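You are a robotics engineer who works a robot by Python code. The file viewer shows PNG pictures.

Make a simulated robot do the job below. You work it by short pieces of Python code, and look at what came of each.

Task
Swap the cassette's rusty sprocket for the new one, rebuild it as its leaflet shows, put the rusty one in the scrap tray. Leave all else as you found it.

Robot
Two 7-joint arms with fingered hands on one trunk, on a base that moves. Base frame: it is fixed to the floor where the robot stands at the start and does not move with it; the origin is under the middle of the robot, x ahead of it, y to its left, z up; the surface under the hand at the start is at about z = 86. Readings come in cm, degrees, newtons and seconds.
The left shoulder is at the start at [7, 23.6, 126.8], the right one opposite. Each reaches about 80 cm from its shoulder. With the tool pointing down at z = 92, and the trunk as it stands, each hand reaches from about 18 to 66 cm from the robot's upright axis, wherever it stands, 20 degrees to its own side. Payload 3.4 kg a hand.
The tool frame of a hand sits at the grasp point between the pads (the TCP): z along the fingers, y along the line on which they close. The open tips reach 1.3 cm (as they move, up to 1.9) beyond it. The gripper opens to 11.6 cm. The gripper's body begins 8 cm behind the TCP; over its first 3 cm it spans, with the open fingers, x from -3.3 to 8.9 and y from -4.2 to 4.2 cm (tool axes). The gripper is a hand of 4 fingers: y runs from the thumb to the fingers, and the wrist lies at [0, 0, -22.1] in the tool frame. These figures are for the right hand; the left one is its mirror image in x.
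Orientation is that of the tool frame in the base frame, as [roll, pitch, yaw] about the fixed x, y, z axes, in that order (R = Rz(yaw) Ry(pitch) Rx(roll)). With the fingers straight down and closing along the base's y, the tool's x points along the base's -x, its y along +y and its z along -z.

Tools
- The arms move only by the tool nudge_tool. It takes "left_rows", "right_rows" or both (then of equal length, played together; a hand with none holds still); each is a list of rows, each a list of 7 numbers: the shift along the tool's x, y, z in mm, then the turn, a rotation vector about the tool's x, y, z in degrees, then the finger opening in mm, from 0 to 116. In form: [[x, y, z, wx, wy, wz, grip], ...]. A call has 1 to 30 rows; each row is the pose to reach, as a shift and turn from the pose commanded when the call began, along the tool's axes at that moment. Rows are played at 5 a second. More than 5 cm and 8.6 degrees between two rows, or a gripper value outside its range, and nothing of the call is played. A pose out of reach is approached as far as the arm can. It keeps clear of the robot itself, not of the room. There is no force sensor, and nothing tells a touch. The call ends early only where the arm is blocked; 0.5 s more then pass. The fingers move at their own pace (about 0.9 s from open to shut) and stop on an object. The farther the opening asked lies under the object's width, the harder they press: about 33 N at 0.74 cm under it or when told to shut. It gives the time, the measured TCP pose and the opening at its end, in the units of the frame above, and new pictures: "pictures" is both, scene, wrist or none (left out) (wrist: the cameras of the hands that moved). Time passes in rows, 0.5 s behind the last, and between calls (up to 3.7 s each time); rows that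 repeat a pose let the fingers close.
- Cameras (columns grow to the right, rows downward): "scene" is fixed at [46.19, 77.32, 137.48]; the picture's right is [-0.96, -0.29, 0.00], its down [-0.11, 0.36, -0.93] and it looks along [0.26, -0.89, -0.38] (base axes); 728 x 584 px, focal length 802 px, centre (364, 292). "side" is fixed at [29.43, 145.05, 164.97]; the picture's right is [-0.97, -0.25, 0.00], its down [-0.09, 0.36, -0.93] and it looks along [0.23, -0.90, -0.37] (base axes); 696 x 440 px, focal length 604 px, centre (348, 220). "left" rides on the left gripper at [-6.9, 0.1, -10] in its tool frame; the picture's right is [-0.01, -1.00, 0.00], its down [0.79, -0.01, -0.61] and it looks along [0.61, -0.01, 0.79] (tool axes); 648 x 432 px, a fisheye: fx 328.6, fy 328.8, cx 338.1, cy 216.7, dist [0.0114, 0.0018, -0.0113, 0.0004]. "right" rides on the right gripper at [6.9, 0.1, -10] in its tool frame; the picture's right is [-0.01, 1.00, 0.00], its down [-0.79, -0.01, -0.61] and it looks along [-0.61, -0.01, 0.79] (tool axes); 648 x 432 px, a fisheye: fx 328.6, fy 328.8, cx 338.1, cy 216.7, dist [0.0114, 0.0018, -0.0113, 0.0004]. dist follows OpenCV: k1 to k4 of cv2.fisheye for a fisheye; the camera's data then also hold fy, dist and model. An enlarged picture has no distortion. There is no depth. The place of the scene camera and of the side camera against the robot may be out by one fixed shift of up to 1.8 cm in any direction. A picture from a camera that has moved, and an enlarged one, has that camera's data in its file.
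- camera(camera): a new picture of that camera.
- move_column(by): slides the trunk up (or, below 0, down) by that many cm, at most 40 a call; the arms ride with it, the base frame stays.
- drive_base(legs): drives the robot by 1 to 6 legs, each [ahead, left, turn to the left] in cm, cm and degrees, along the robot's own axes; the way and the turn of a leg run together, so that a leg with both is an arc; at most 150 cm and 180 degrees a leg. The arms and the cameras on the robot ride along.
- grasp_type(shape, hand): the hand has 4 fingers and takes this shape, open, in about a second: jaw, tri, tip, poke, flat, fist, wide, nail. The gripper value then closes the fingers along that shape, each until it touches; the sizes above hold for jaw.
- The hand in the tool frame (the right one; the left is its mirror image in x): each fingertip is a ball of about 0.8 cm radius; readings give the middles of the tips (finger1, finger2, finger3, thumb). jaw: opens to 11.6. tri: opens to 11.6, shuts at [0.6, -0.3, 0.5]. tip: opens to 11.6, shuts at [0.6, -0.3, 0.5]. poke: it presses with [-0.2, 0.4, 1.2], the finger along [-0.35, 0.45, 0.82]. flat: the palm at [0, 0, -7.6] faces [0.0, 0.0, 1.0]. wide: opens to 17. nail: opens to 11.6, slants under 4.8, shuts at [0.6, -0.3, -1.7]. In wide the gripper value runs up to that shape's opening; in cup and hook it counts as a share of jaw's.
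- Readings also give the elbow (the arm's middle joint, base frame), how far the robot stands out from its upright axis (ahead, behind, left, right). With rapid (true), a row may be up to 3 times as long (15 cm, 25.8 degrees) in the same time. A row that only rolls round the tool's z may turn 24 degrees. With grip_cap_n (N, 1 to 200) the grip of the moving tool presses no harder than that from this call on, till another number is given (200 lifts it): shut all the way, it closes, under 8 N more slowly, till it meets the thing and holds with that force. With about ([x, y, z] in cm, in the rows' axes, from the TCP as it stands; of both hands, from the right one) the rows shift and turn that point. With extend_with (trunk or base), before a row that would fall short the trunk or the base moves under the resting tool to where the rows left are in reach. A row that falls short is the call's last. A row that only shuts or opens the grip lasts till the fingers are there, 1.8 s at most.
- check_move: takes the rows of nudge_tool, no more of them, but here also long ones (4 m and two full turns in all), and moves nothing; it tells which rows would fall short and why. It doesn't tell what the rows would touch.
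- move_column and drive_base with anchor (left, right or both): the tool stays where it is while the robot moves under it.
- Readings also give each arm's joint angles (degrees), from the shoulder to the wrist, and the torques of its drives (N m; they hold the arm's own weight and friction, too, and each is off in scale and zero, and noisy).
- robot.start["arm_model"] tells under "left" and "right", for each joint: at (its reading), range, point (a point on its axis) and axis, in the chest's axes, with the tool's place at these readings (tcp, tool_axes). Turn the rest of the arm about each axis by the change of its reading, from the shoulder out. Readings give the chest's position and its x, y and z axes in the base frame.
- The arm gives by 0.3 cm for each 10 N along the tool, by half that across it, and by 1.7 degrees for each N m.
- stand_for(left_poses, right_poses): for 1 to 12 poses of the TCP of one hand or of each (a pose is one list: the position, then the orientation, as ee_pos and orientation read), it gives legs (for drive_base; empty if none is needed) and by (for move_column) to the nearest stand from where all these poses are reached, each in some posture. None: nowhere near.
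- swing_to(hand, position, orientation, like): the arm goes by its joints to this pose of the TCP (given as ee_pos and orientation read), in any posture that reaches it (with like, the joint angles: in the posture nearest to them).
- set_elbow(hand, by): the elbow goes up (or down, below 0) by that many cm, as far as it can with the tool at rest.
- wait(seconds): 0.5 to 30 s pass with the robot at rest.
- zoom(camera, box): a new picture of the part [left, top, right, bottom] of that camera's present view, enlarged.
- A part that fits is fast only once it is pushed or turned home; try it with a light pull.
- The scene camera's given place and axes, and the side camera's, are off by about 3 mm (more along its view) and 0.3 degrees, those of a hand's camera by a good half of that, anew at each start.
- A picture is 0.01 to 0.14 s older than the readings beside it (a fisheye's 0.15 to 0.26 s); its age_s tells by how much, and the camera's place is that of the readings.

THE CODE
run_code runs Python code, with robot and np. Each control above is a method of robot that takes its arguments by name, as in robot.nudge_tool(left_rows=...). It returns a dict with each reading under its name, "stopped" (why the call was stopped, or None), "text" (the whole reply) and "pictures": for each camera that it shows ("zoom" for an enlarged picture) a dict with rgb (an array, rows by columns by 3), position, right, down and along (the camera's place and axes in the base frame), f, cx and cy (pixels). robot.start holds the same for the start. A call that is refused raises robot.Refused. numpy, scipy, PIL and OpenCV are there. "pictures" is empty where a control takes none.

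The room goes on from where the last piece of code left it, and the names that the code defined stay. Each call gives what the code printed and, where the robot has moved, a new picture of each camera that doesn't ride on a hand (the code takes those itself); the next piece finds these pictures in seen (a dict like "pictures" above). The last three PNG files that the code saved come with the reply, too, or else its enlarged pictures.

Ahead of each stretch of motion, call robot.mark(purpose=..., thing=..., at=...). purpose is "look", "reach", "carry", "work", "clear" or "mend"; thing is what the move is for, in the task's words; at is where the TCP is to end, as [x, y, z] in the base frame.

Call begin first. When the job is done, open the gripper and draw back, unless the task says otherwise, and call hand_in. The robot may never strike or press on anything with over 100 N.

Request:
begin()

```text
The code runs in /workdir/runs/start0.
t: 0.0
left_ee_pos: [48.48, 13.05, 116.58]
left_orientation: [-179.9, 0.0, 180.0]
left_grip_width: 11.61
left_shape: jaw
left_fingertips: [[-1.99, 6.56, 0.47], [1.96, 6.66, 0.5], [1.95, -6.55, 0.47], [-1.85, -6.53, 0.56]]
left_joint angles: [90.2, 33.1, -69.0, 92.6, -88.9, 110.9, -30.3]
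left_joint torques: [12.15, 0.82, 5.64, -1.32, -0.07, -0.05, -0.04]
left_elbow: [31.63, 36.35, 127.88]
right_ee_pos: [40.77, -24.43, 119.91]
right_orientation: [179.9, 0.0, 179.9]
right_grip_width: 11.61
right_shape: jaw
right_fingertips: [[1.91, 6.56, 0.42], [-1.86, 6.65, 0.49], [-1.88, -6.62, 0.51], [1.88, -6.63, 0.5]]
right_joint angles: [-15.8, 137.8, 28.9, 113.0, -45.5, 77.7, 127.4]
right_joint torques: [7.96, 3.94, 4.47, -3.44, 0.1, 0.0, 0.01]
right_elbow: [15.25, -40.83, 146.75]
trunk travel left (down, up): [-77.5, 16.5]
robot x, y, heading: [0.08, 0.01, -0.2]
stands out: [58.0, 26.3, 43.6, 48.7]
chest position: [0.27, -0.04, 126.76]
chest axes: [[1.0, 0.0, -0.0027], [0.0, 1.0, 0.0004], [0.0027, -0.0004, 1.0]]
at 0 s; pictures: scene, side
```

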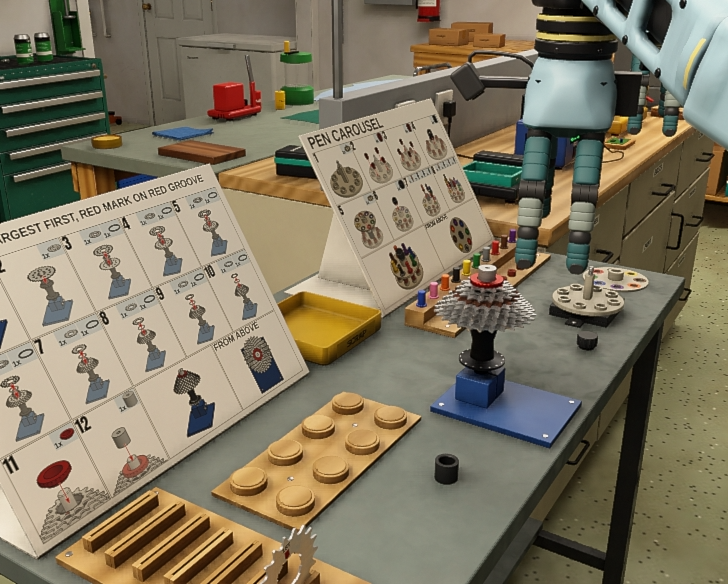

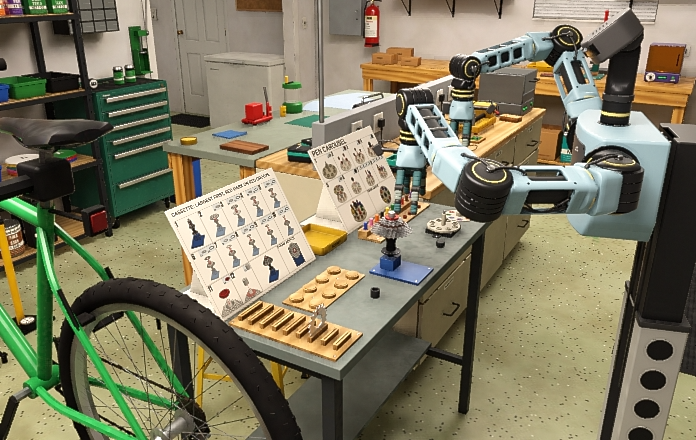

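```python
from PIL import Image
import cv2, os
print(robot.start.keys())
def save(p,name):
    Image.fromarray(p['rgb']).save(name)
z=robot.zoom(camera='side',box=[155,160,325,325]); save(z['pictures']['zoom'],'z1.png'); print(z['pictures']['zoom']['rgb'].shape)
z=robot.zoom(camera='scene',box=[0,160,320,560]); save(z['pictures']['zoom'],'z2.png')
z=robot.zoom(camera='scene',box=[420,250,560,400]); save(z['pictures']['zoom'],'z3.png')
print(robot.start['arm_model'])
```

```text
dict_keys(['stopped', 'text', 't', 'left_ee_pos', 'left_orientation', 'left_grip_width', 'left_shape', 'left_fingertips', 'left_joint angles', 'left_joint torques', 'left_elbow', 'right_ee_pos', 'right_orientation', 'right_grip_width', 'right_shape', 'right_fingertips', 'right_joint angles', 'right_joint torques', 'right_elbow', 'trunk travel left (down, up)', 'robot x, y, heading', 'stands out', 'chest position', 'chest axes', 'pictures', 'arm_model'])
(440, 696, 3)
{'left': {'at': [90.18, 33.08, -68.99, 92.62, -88.91, 110.94, -30.3], 'range': [[-66.0, 170.0], [-23.0, 147.0], [-147.0, 147.0], [2.0, 144.0], [-164.0, 164.0], [-115.0, 115.0], [-172.0, 172.0]], 'point': [[6.66, 16.96, 0.02], [6.66, 23.65, 0.02], [13.54, 28.13, 0.06], [31.03, 36.34, 1.18], [38.05, 29.97, 4.75], [47.72, 13.33, 12.21], [47.75, 13.32, 6.71]], 'axis': [[0.0, -1.0, 0.0004], [-0.0058, 0.0004, 1.0], [-0.8379, -0.5458, -0.0047], [0.2011, -0.3008, -0.9322], [-0.4686, 0.8062, -0.3612], [0.8639, 0.5037, 0.0035], [-0.0051, 0.0018, 1.0]], 'slides': [False, False, False, False, False, False, False], 'tcp': [47.83, 13.29, -9.93], 'tool_axes': [[-1.0, 0.001, -0.0051], [0.001, 1.0, -0.0018], [0.0051, -0.0018, -1.0]]}, 'right': {'at': [-15.77, 137.8, 28.95, 113.04, -45.54, 77.73, 127.4], 'range': [[-66.0, 170.0], [-23.0, 147.0], [-147.0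, 147.0], [2.0, 144.0], [-164.0, 164.0], [-115.0, 115.0], [-172.0, 172.0]], 'point': [[6.66, -16.87, 0.03], [6.66, -23.56, 0.04], [8.3, -29.07, 5.89], [14.79, -40.9, 19.78], [23.91, -36.51, 19.72], [39.97, -24.28, 15.43], [40.0, -24.28, 9.93]], 'axis': [[0.0, -1.0, 0.0004], [-0.9631, 0.0001, 0.2693], [0.1995, -0.6715, 0.7136], [-0.3078, 0.6485, 0.6962], [0.778, 0.5928, -0.2082], [-0.6065, 0.7951, -0.0027], [0.0053, 0.0006, -1.0]], 'slides': [False, False, False, False, False, False, False], 'tcp': [40.08, -24.27, -6.71], 'tool_axes': [[-1.0, 0.0011, -0.0053], [0.0011, 1.0, 0.0006], [0.0053, 0.0006, -1.0]]}}
at 0 s; pictures: z1.png, z2.png, z3.png
```

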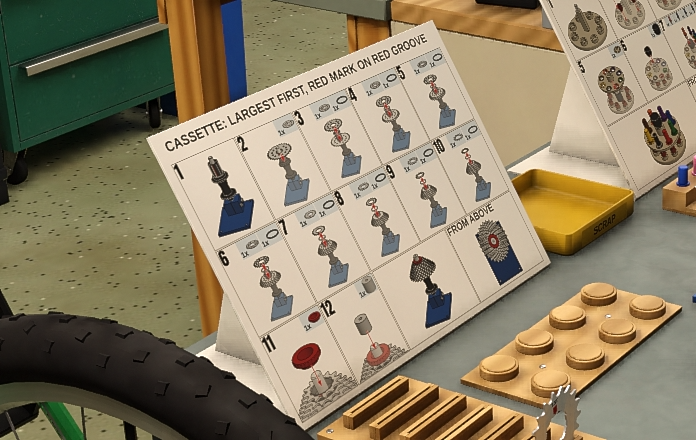

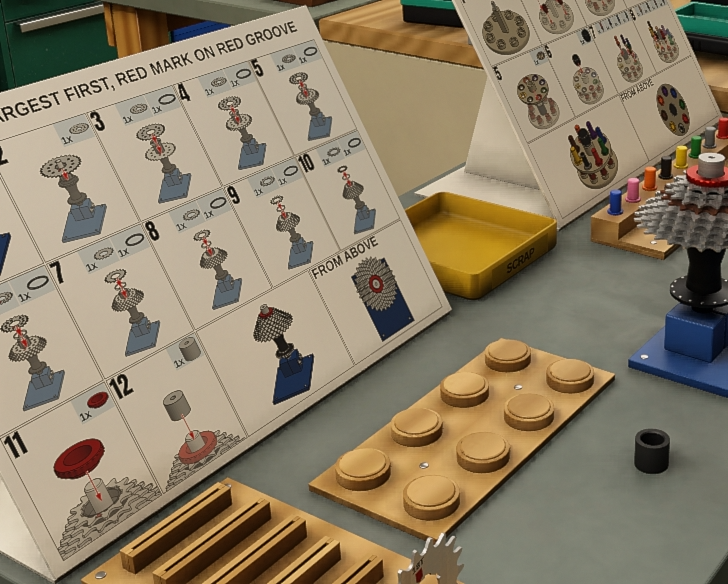

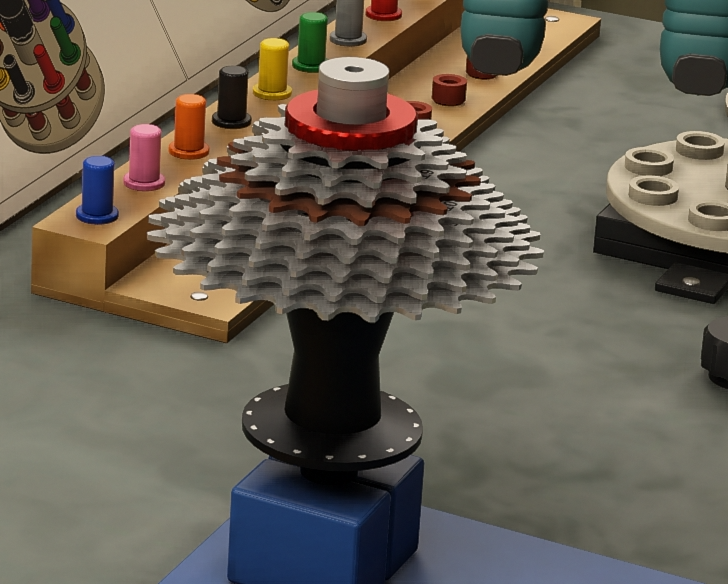

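```python
pl=robot.camera(camera='left')['pictures']['left']; save(pl,'l0.png')
pr=robot.camera(camera='right')['pictures']['right']; save(pr,'r0.png')
print({k:v for k,v in pl.items() if k!='rgb'})
z=robot.zoom(camera='side',box=[220,255,400,370]); save(z['pictures']['zoom'],'z1.png')
print({k:v for k,v in z['pictures']['zoom'].items() if k!='rgb'})
print({k:v for k,v in robot.start['pictures']['scene'].items() if k!='rgb'})
```

```text
{'position': array([ 55.3 ,  13.13, 126.69]), 'right': array([ 0.0084, -1.    ,  0.0012]), 'down': array([-0.7948, -0.0059,  0.6069]), 'along': array([-0.6068, -0.006 , -0.7948]), 'f': 328.6, 'cx': 338.1, 'cy': 216.7, 'fy': 328.8, 'dist': array([ 0.0114,  0.0018, -0.0113,  0.0004]), 'model': 'fisheye', 'age_s': 0.165}
{'position': array([ 29.43, 145.05, 164.97]), 'right': array([-0.9678, -0.2519,  0.    ]), 'down': array([-0.0934,  0.3591, -0.9286]), 'along': array([ 0.2339, -0.8987, -0.371 ]), 'f': 2312.7, 'cx': 493.4, 'cy': -133.9, 'age_s': 0.018}
{'position': array([ 46.19,  77.32, 137.48]), 'right': array([-0.9583, -0.2858,  0.    ]), 'down': array([-0.1083,  0.363 , -0.9255]), 'along': array([ 0.2645, -0.8869, -0.3788]), 'f': 802.3, 'cx': 364.0, 'cy': 292.0, 'age_s': 0.014}
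at 0 s; pictures: l0.png, r0.png, z1.png
```

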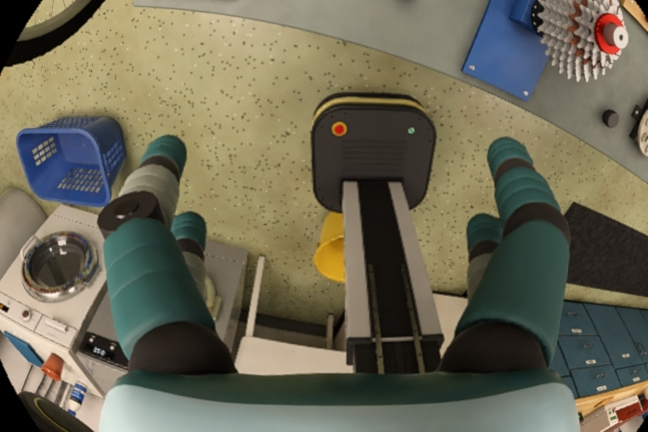

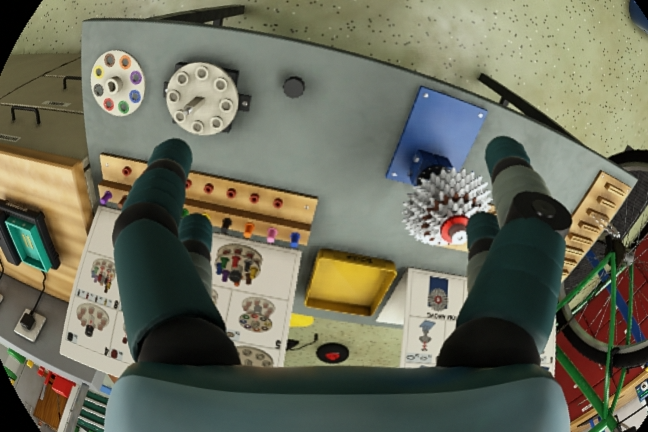

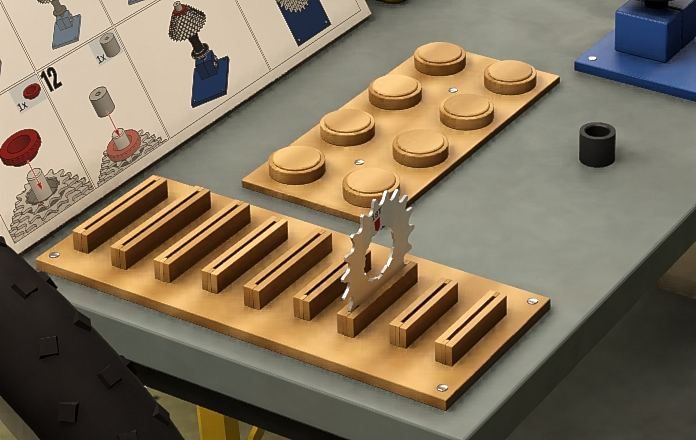

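```python
z=robot.zoom(camera='scene',box=[0,400,170,540]); save(z['pictures']['zoom'],'z1.png')
z=robot.zoom(camera='scene',box=[150,310,310,450]); save(z['pictures']['zoom'],'z2.png')
z=robot.zoom(camera='scene',box=[10,200,170,340]); save(z['pictures']['zoom'],'z3.png')
```

```text
at 0 s; pictures: z1.png, z2.png, z3.png
```

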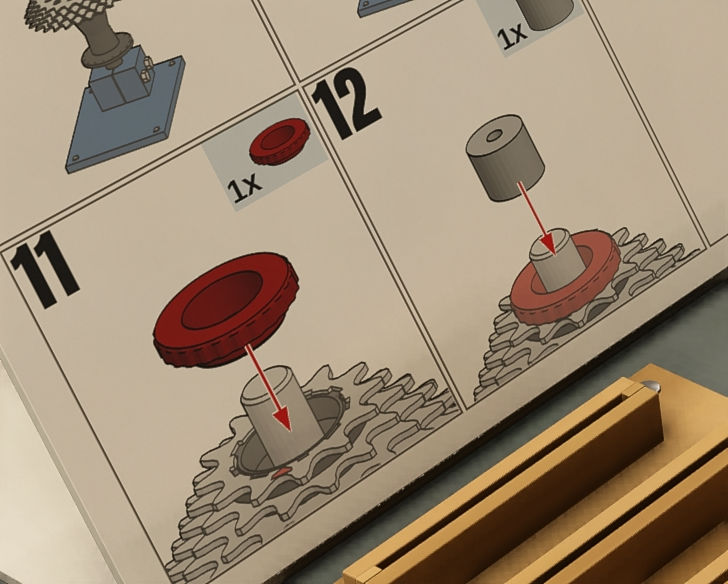

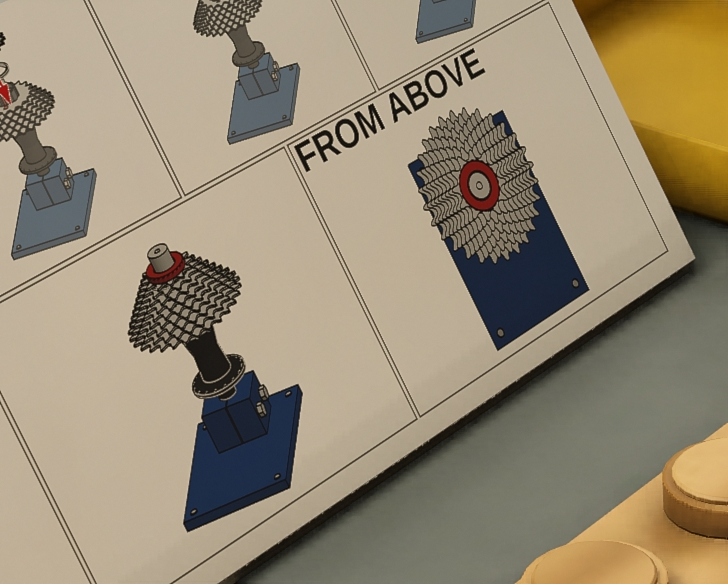

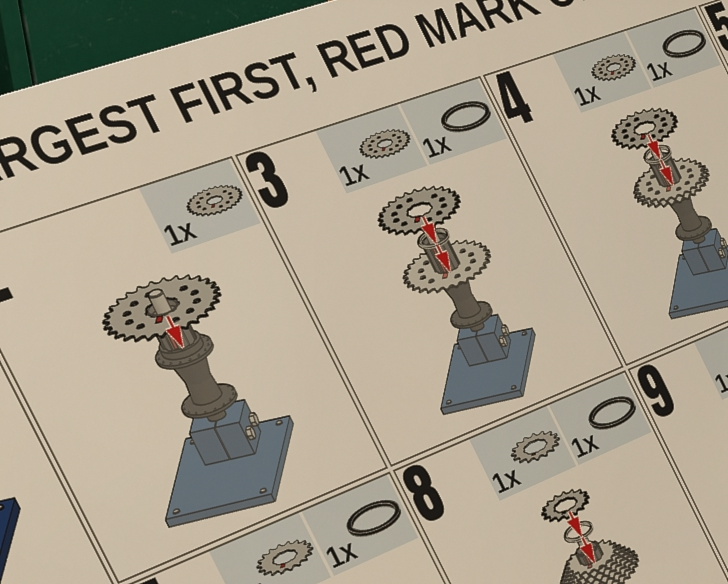

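```python
z=robot.zoom(camera='left',box=[520,0,648,95]); zl=z['pictures']['zoom']; save(zl,'z1.png')
z=robot.zoom(camera='right',box=[385,150,515,260]); zr=z['pictures']['zoom']; save(zr,'z2.png')
z=robot.zoom(camera='side',box=[290,295,350,350]); zs=z['pictures']['zoom']; save(zs,'z3.png')
for p in (zl,zr,zs): print({k:v for k,v in p.items() if k!='rgb'})
```

```text
{'position': array([ 55.3 ,  13.13, 126.69]), 'right': array([ 0.0084, -1.    ,  0.0012]), 'down': array([-0.7948, -0.0059,  0.6069]), 'along': array([-0.6068, -0.006 , -0.7948]), 'f': 378.8, 'cx': -164.5, 'cy': 812.1, 'age_s': 0.165}
{'position': array([ 33.8 , -24.31, 129.83]), 'right': array([0.0091, 0.9999, 0.0019]), 'down': array([ 0.7954, -0.0083,  0.6061]), 'along': array([ 0.6061, -0.004 , -0.7954]), 'f': 1408.2, 'cx': -202.7, 'cy': 380.7, 'age_s': 0.205}
{'position': array([ 29.43, 145.05, 164.97]), 'right': array([-0.9678, -0.2519,  0.    ]), 'down': array([-0.0934,  0.3591, -0.9286]), 'along': array([ 0.2339, -0.8987, -0.371 ]), 'f': 4835.6, 'cx': 572.0, 'cy': -600.0, 'age_s': 0.018}
at 0 s; pictures: z1.png, z2.png, z3.png
```

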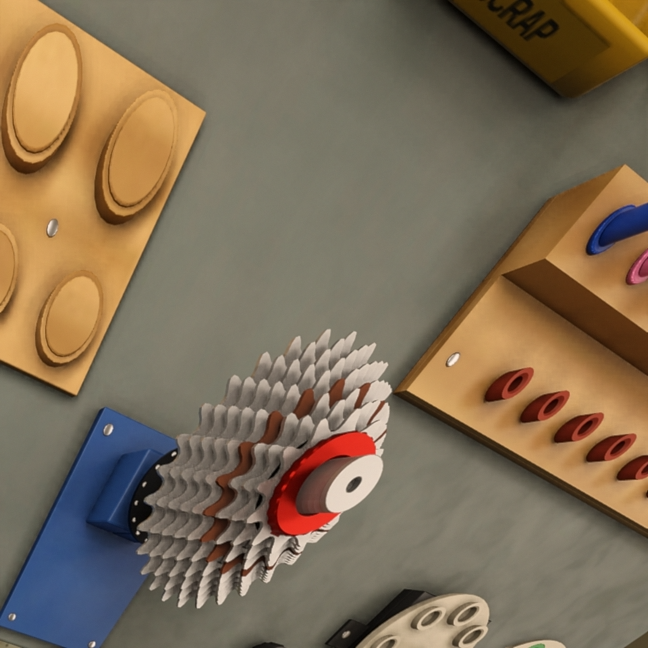

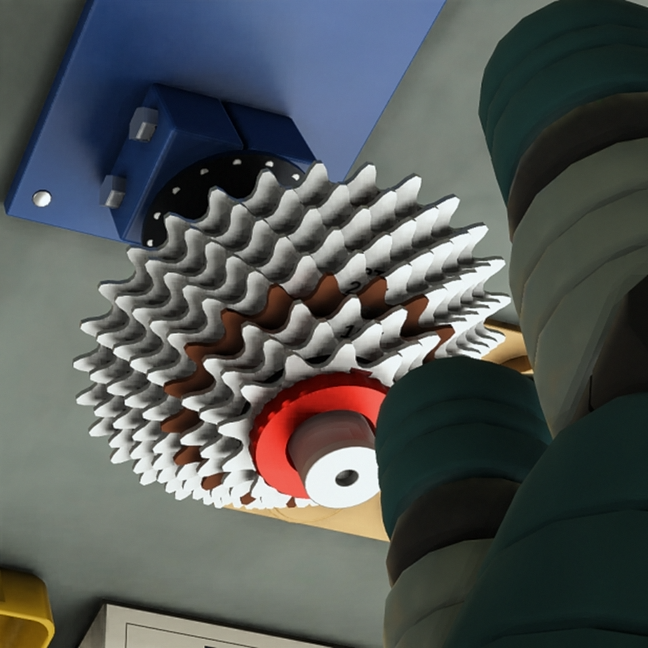

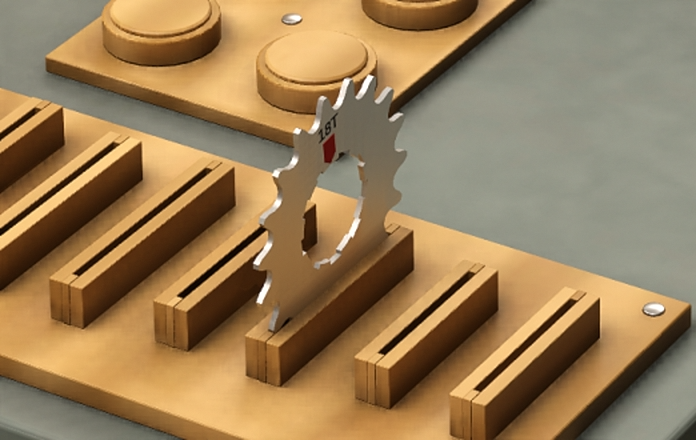

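```python
from scipy.spatial.transform import Rotation as Rot
from scipy.optimize import least_squares
np.set_printoptions(precision=3,suppress=True,linewidth=160)
def ray(p,u,v):
    if p.get('model')=='fisheye':
        K=np.array([[p['f'],0,p['cx']],[0,p['fy'],p['cy']],[0,0,1]])
        xd=(u-p['cx'])/p['f']; yd=(v-p['cy'])/p['fy']; td=np.hypot(xd,yd); k=p['dist']; t=td
        for _ in range(20):
            t=td/(1+k[0]*t**2+k[1]*t**4+k[2]*t**6+k[3]*t**8)
        d=np.array([np.sin(t)*xd/max(td,1e-9),np.sin(t)*yd/max(td,1e-9),np.cos(t)])
    else:
        d=np.array([(u-p['cx'])/p['f'],(v-p['cy'])/p['f'],1.0])
    w=d[0]*p['right']+d[1]*p['down']+d[2]*p['along']
    return np.array(p['position'],float),w/np.linalg.norm(w)
def proj(p,X):
    X=np.atleast_2d(X)-p['position']
    x=X@p['right'];y=X@p['down'];z=X@p['along']
    if p.get('model')=='fisheye':
        r=np.hypot(x,y);t=np.arctan2(r,z);k=p['dist']
        td=t*(1+k[0]*t**2+k[1]*t**4+k[2]*t**6+k[3]*t**8)
        return np.c_[p['f']*td*x/r+p['cx'],p['fy']*td*y/r+p['cy']]
    return np.c_[p['f']*x/z+p['cx'],p['f']*y/z+p['cy']]
def tri(*obs):
    A=np.zeros((3,3));b=np.zeros(3);R=[]
    for p,u,v in obs:
        o,d=ray(p,u,v);M=np.eye(3)-np.outer(d,d);A+=M;b+=M@o;R.append((o,M))
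    X=np.linalg.solve(A,b)
    return X,[round(float(np.linalg.norm(M@(X-o))),3) for o,M in R]
def onz(p,u,v,z):
    o,d=ray(p,u,v);return o+d*(z-o[2])/d[2]
def zoom(cam,box,name=None):
    p=robot.zoom(camera=cam,box=[int(b) for b in box])['pictures']['zoom']
    if name: save(p,name)
    return p
print(tri((zl,353.5,484.5),(zr,346.5,477.5)))
sc1=zoom('scene',[430,255,545,345],'z1.png')
sd1=zoom('side',[355,200,435,260],'z2.png')
sc2=zoom('scene',[400,370,600,500],'z3.png')
for p in (sc1,sd1,sc2): print({k:v for k,v in p.items() if k!='rgb'})
```

```text
(array([ 56.93 , -10.875, 103.586]), [0.02, 0.02])
{'position': array([ 46.19,  77.32, 137.48]), 'right': array([-0.958, -0.286,  0.   ]), 'down': array([-0.108,  0.363, -0.925]), 'along': array([ 0.265, -0.887, -0.379]), 'f': 5078.7, 'cx': -417.8, 'cy': 241.4, 'age_s': 0.014}
{'position': array([ 29.43, 145.05, 164.97]), 'right': array([-0.968, -0.252,  0.   ]), 'down': array([-0.093,  0.359, -0.929]), 'along': array([ 0.234, -0.899, -0.371]), 'f': 4432.6, 'cx': 3.3, 'cy': 146.7, 'age_s': 0.018}
{'position': array([ 46.19,  77.32, 137.48]), 'right': array([-0.958, -0.286,  0.   ]), 'down': array([-0.108,  0.363, -0.925]), 'along': array([ 0.265, -0.887, -0.379]), 'f': 2920.2, 'cx': -131.0, 'cy': -228.5, 'age_s': 0.014}
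at 0 s; pictures: z1.png, z2.png, z3.png
```

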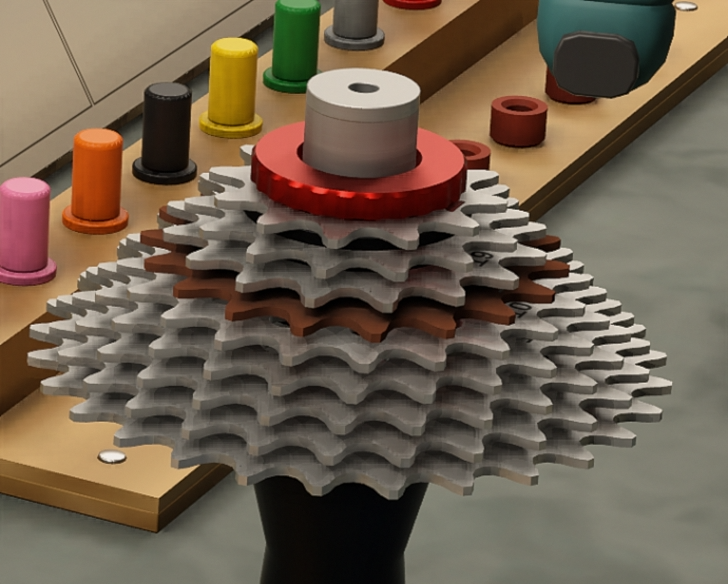

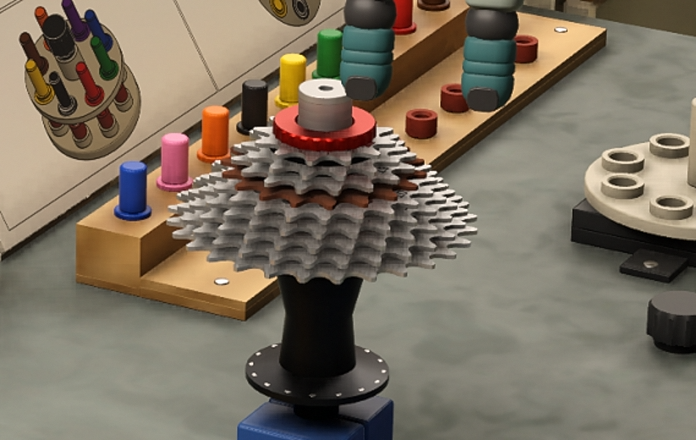

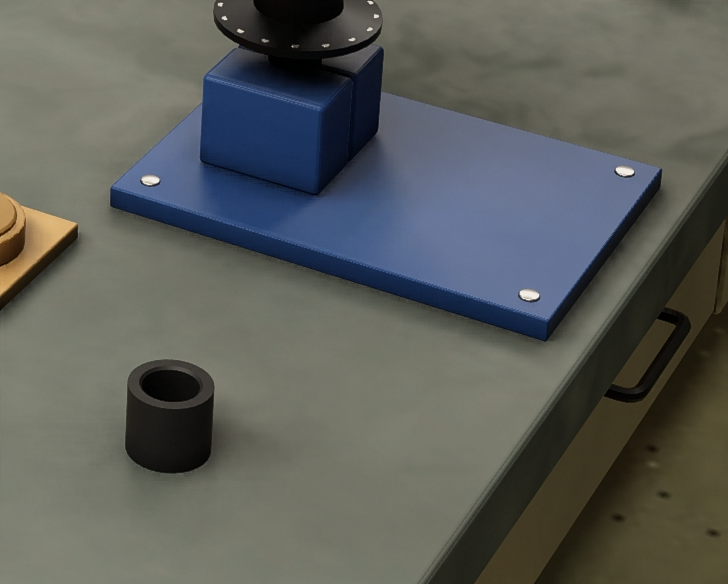

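```python
print(tri((sc1,363.5,88.5),(sd1,326,88.5)))
print(tri((sc1,363.5,88.5),(zl,353.5,484.5),(zr,346.5,477.5)))
print(proj(sc1,[56.93,-10.875,103.586]),proj(sd1,[56.93,-10.875,103.586]))
zl2=zoom('left',[450,0,570,110],'z1.png')
zr2=zoom('right',[375,75,505,195],'z2.png')
zr3=zoom('right',[540,150,648,290],'z3.png')
for p in (zl2,zr2,zr3): print({k:v for k,v in p.items() if k!='rgb'})
```

```text
(array([ 57.62 , -12.5  , 103.826]), [0.181, 0.181])
(array([ 57.059, -10.88 , 104.036]), [0.687, 0.376, 0.389])
[[388.843 143.556]] [[334.772 105.865]]
{'position': array([ 55.3 ,  13.13, 126.69]), 'right': array([ 0.008, -1.   ,  0.001]), 'down': array([-0.795, -0.006,  0.607]), 'along': array([-0.607, -0.006, -0.795]), 'f': 949.9, 'cx': -348.5, 'cy': 955.3, 'age_s': 0.165}
{'position': array([ 33.8 , -24.31, 129.83]), 'right': array([0.009, 1.   , 0.002]), 'down': array([ 0.795, -0.008,  0.606]), 'along': array([ 0.606, -0.004, -0.795]), 'f': 1343.0, 'cx': -152.0, 'cy': 707.8, 'age_s': 0.205}
{'position': array([ 33.8 , -24.31, 129.83]), 'right': array([0.009, 1.   , 0.002]), 'down': array([ 0.795, -0.008,  0.606]), 'along': array([ 0.606, -0.004, -0.795]), 'f': 918.5, 'cx': -644.9, 'cy': 309.3, 'age_s': 0.205}
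at 0 s; pictures: z1.png, z2.png, z3.png
```

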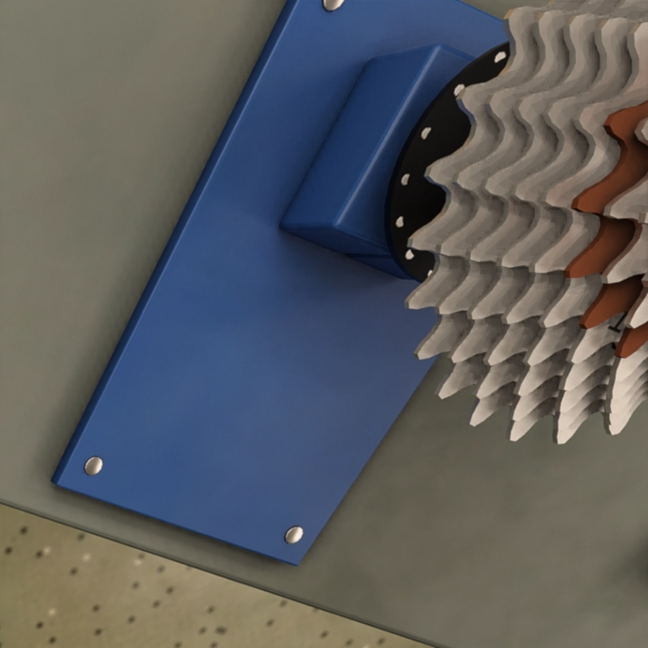

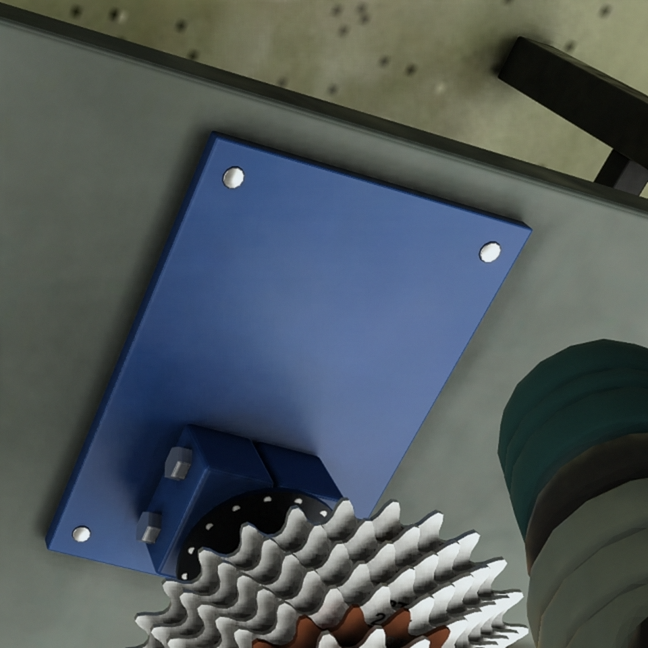

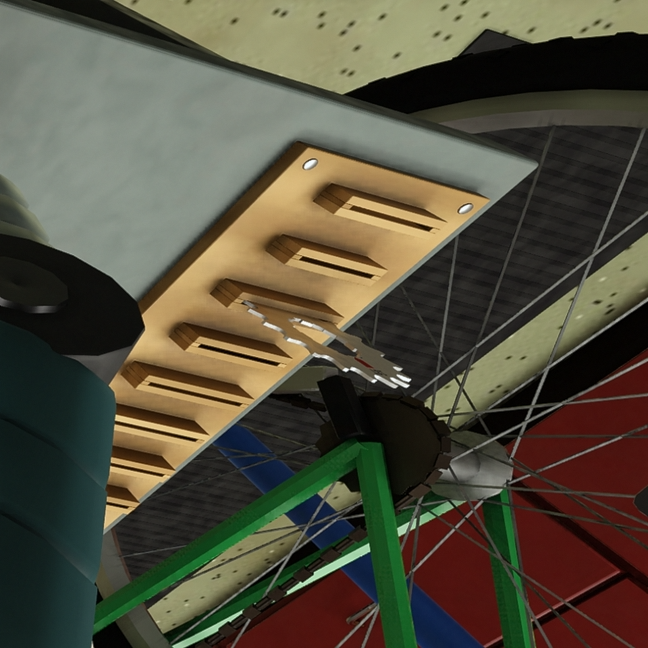

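```python
sd2=zoom('side',[360,250,440,300],'z1.png')
sd3=zoom('side',[275,260,375,320],'z2.png')
sc3=zoom('scene',[200,380,430,540],'z3.png')
for p in (sd2,sd3,sc3): print({k:v for k,v in p.items() if k in('f','cx','cy')})
```

```text
{'f': 5258.7, 'cx': -104.4, 'cy': -258.5}
{'f': 4206.9, 'cx': 508.1, 'cy': -267.2}
{'f': 2539.3, 'cx': 519.1, 'cy': -239.8}
at 0 s; pictures: z1.png, z2.png, z3.png
```

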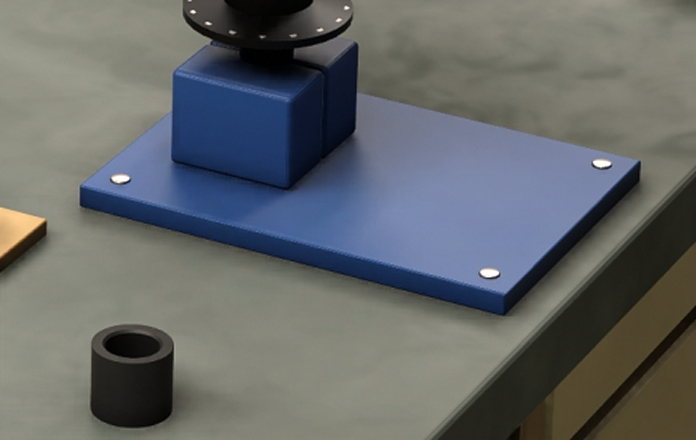

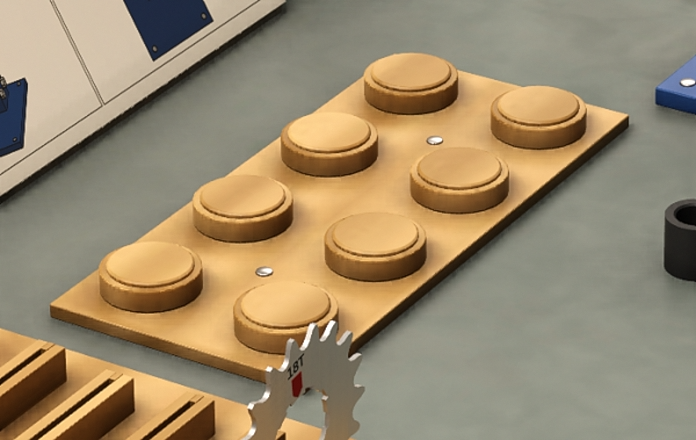

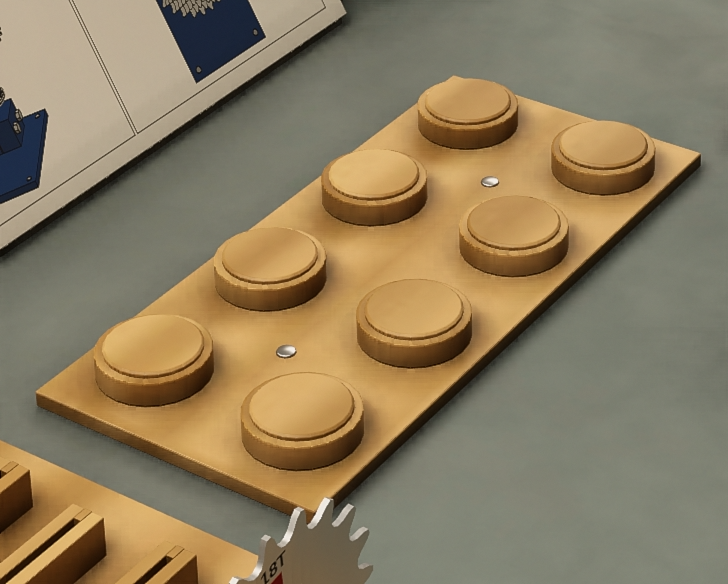

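```python
sd4=zoom('side',[295,300,370,365],'z1.png')
sc4=zoom('scene',[265,280,400,375],'z2.png')
zr4=zoom('right',[290,235,410,330],'z3.png')
for p in (sd4,sc4,zr4): print({k:v for k,v in p.items() if k in('f','cx','cy')})
```

```text
{'f': 4091.6, 'cx': 452.9, 'cy': -541.5}
{'f': 4326.3, 'cx': 533.9, 'cy': 100.6}
{'f': 1684.5, 'cx': 258.0, 'cy': -29.9}
at 0 s; pictures: z1.png, z2.png, z3.png
```

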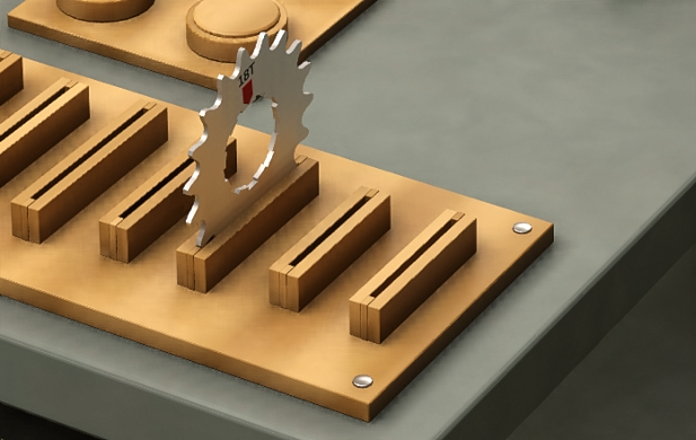

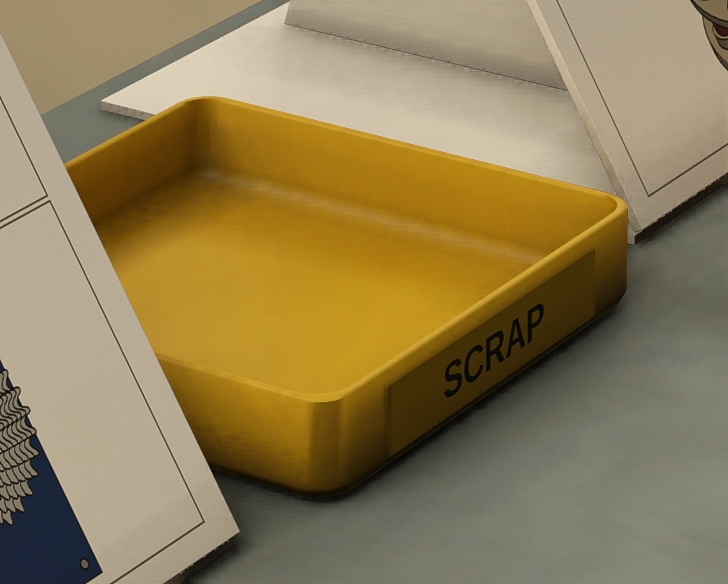

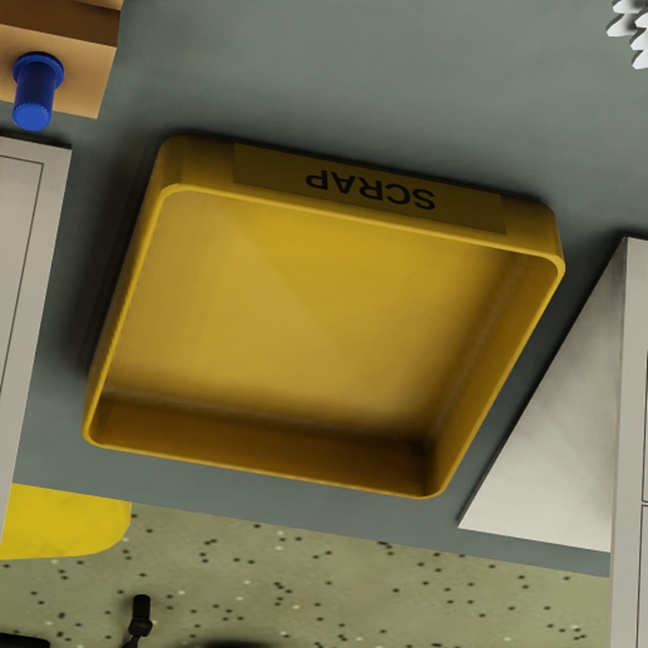

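```python
OBS={
'cap':[('sc',sc1,363.5,88.5),('sd',sd1,326,88.5),('l',zl,353.5,484.5),('r',zr,346.5,477.5)],
'A':[('sc',sc2,529,295),('sd',sd2,489,273),('l',zl2,93.5,465.5),('r',zr2,489.5,252)],
'B':[('sc',sc2,624.5,171.5),('sd',sd2,601.5,163.5),('l',zl2,294,535),('r',zr2,233.5,177.5)],
'C':[('sc',sc2,150.5,180.5),('sd',sd2,120,179),('l',zl,108,430)],
'pen':[('l',zl,453,359),('sc',sc1,112,457),('sd',sd1,222,282)],
'peg1':[('l',zl,53,227.5),('sc',sc3,490,181.5),('sd',sd3,434.5,140.5)],
'peg2':[('sc',sc3,286,351),('sd',sd3,264.5,271.5)],
'rk1':[('sd',sd4,522.5,228),('r',zr3,310,164)],
'rk2':[('sd',sd4,362.5,381),('r',zr3,465,208.5)],
}
def corr(p,c):
    q=dict(p);R=Rot.from_rotvec(c[:3]).as_matrix()
    for k in('right','down','along'): q[k]=R@p[k]
    q['position']=p['position']+c[3:6]
    return q
names=list(OBS);cams=['sc','sd','l','r']
def unpack(x):
    C={c:x[6*i:6*i+6].copy() for i,c in enumerate(cams)}
    sh=x[24:27]
    C['sc'][3:]+=sh;C['sd'][3:]+=sh
    return C,x[27:].reshape(-1,3)
def res(x):
    C,P=unpack(x);r=[]
    for n,X in zip(names,P):
        for c,p,u,v in OBS[n]:
            r+=list((proj(corr(p,C[c]),X)[0]-[u,v])/1.0)
    for i,c in enumerate(cams):
        s=1 if i<2 else .55
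        r+=list(x[6*i:6*i+3]/np.radians(.3*s))+list(x[6*i+3:6*i+6]/(.3*s))
    r+=list(x[24:27]/1.0)
    r+=[(P[1,2]-P[2,2])/.01,(P[1,2]-P[3,2])/.01,(P[5,2]-P[6,2])/.01,(P[7,2]-P[8,2])/.01]
    return np.array(r)
x0=np.r_[np.zeros(27),np.concatenate([tri(*[(p,u,v) for c,p,u,v in OBS[n]])[0] for n in names])]
s=least_squares(res,x0);CC,P=unpack(s.x)
print(s.cost,np.abs(s.fun).max())
for c in cams: print(c,np.degrees(CC[c][:3]),CC[c][3:])
for n,X in zip(names,P): print(n,X)
print(np.linalg.norm(P[1]-P[2]),np.linalg.norm(P[1]-P[3]), np.degrees(np.arctan2(*(P[3]-P[1])[[1,0]])))
```

```text
2.46728104801086 1.115442656075531
sc [ 0.087 -0.095  0.078] [-0.559 -0.538 -1.205]
sd [-0.036 -0.039  0.104] [-0.499 -0.61  -1.127]
l [ 0.055 -0.029 -0.026] [ 0.083  0.034 -0.051]
r [ 0.016  0.052 -0.011] [-0.069 -0.019  0.082]
cap [ 57.001 -10.814 103.496]
A [48.418 -3.706 86.646]
B [ 46.01  -12.349  86.647]
C [61.123 -7.24  86.646]
pen [ 64.742 -29.534  86.779]
peg1 [69.899 -0.071 86.434]
peg2 [73.218 11.856 86.434]
rk1 [57.51  26.113 86.651]
rk2 [60.36  36.32  86.652]
8.971759920302798 13.18697791257262 -15.545158341787255
at 0 s; pictures: none, as the robot has not moved
```

```python
def SC(p): return corr(p,CC['sc'])
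def SD(p): return corr(p,CC['sd'])
AX=np.array([57.0,-10.81])
def rz(p,u,v,ax=None):
    # point on the vertical plane through the axis, square to the view: signed radius, height
    ax=AX if ax is None else ax
    o,d=ray(p,u,v);n=ax-o[:2];n/=np.linalg.norm(n)
    t=((ax-o[:2])@n)/(d[:2]@n);X=o+t*d
    return round(float((X[:2]-ax)@np.array([n[1],-n[0]])),3),round(float(X[2]),3)
S1=SC(sc1)
for nm,u,v in [('capL',307,88),('capR',420,91),('capL low',304,155),('capR low',417,158),('lockL',252,153),('lockR',466,160),('lockL low',251,174),('lockR low',466,183),('lock inner',297,152),('lock innerR',422,155),('rustL',140,234),('rustR',569,267),('big L',27,357),('big R',672,385)]:
    print(nm,rz(S1,u,v))
big=cv2.resize(sc1['rgb'][40:380,120:600],None,fx=3,fy=3,interpolation=cv2.INTER_CUBIC);Image.fromarray(big).save('z1.png')
```

```text
capL (-1.029, 103.447)
capR (1.018, 103.509)
capL low (-1.016, 102.127)
capR low (1.042, 102.194)
lockL (-1.968, 102.109)
lockR (1.931, 102.209)
lockL low (-1.967, 101.692)
lockR low (1.96, 101.756)
lock inner (-1.147, 102.179)
lock innerR (1.129, 102.258)
rustL (-3.963, 100.363)
rustR (3.934, 100.211)
big L (-5.991, 97.718)
big R (5.974, 97.971)
at 0 s; pictures: z1.png
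```

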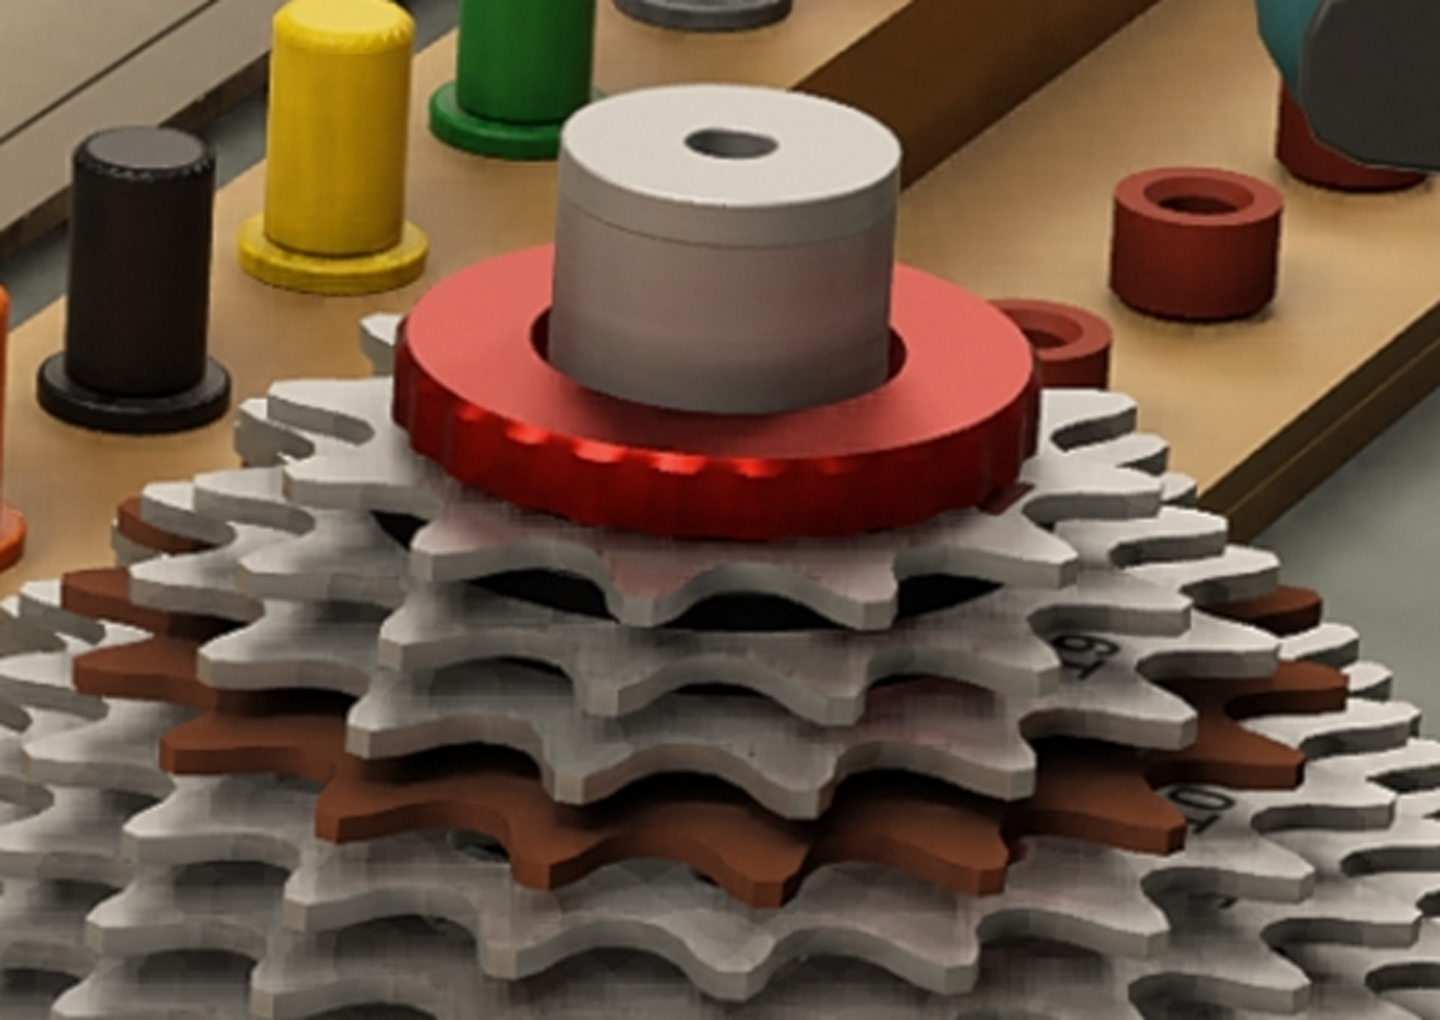

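```python
f1=zoom('scene',[495,150,625,285],'z1.png')
f2=zoom('scene',[610,70,700,145],'z2.png')
f3=zoom('right',[100,120,250,300],'z3.png')
S2=SC(sc2)
X,_=tri((S2,170,384),(SD(sd2),132,346));print(X,_)
for nm,u,v in [('L',127,383),('R',215,385),('iL',139,383),('iR',203,385),('lowL',125,446),('lowR',212,449)]: print(nm,rz(S2,u,v,X[:2]))
```

```text
[57.927  5.685 87.645] [0.003, 0.003]
L (-1.24, 87.582)
R (1.297, 87.714)
iL (-0.893, 87.61)
iR (0.953, 87.687)
lowL (-1.23, 85.396)
lowR (1.305, 85.501)
at 0 s; pictures: z1.png, z2.png, z3.png
```

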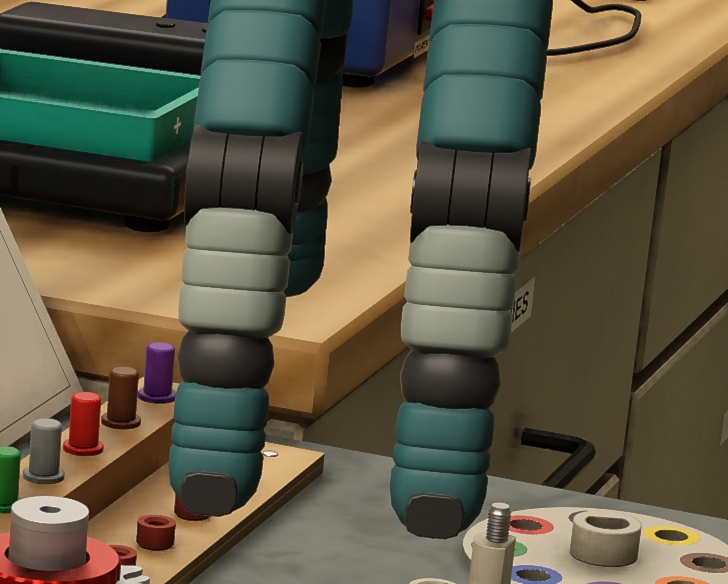

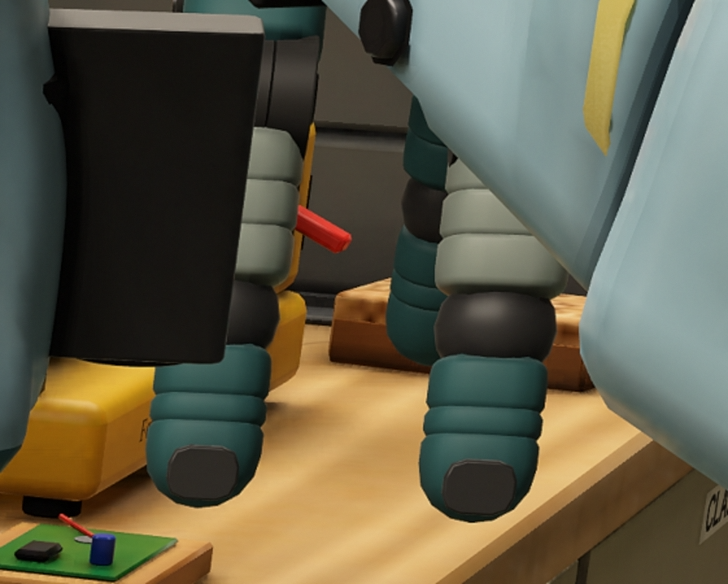

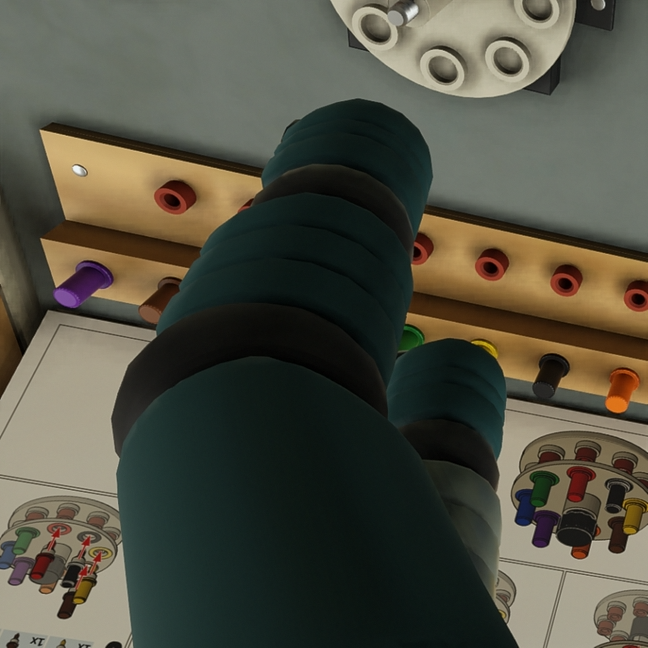

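```python
a=zoom('scene',[25,450,115,540],'z1.png')
a=zoom('scene',[345,160,445,255],'z2.png')
a=zoom('side',[175,205,235,255],'z3.png')
```

```text
at 0 s; pictures: z1.png, z2.png, z3.png
```

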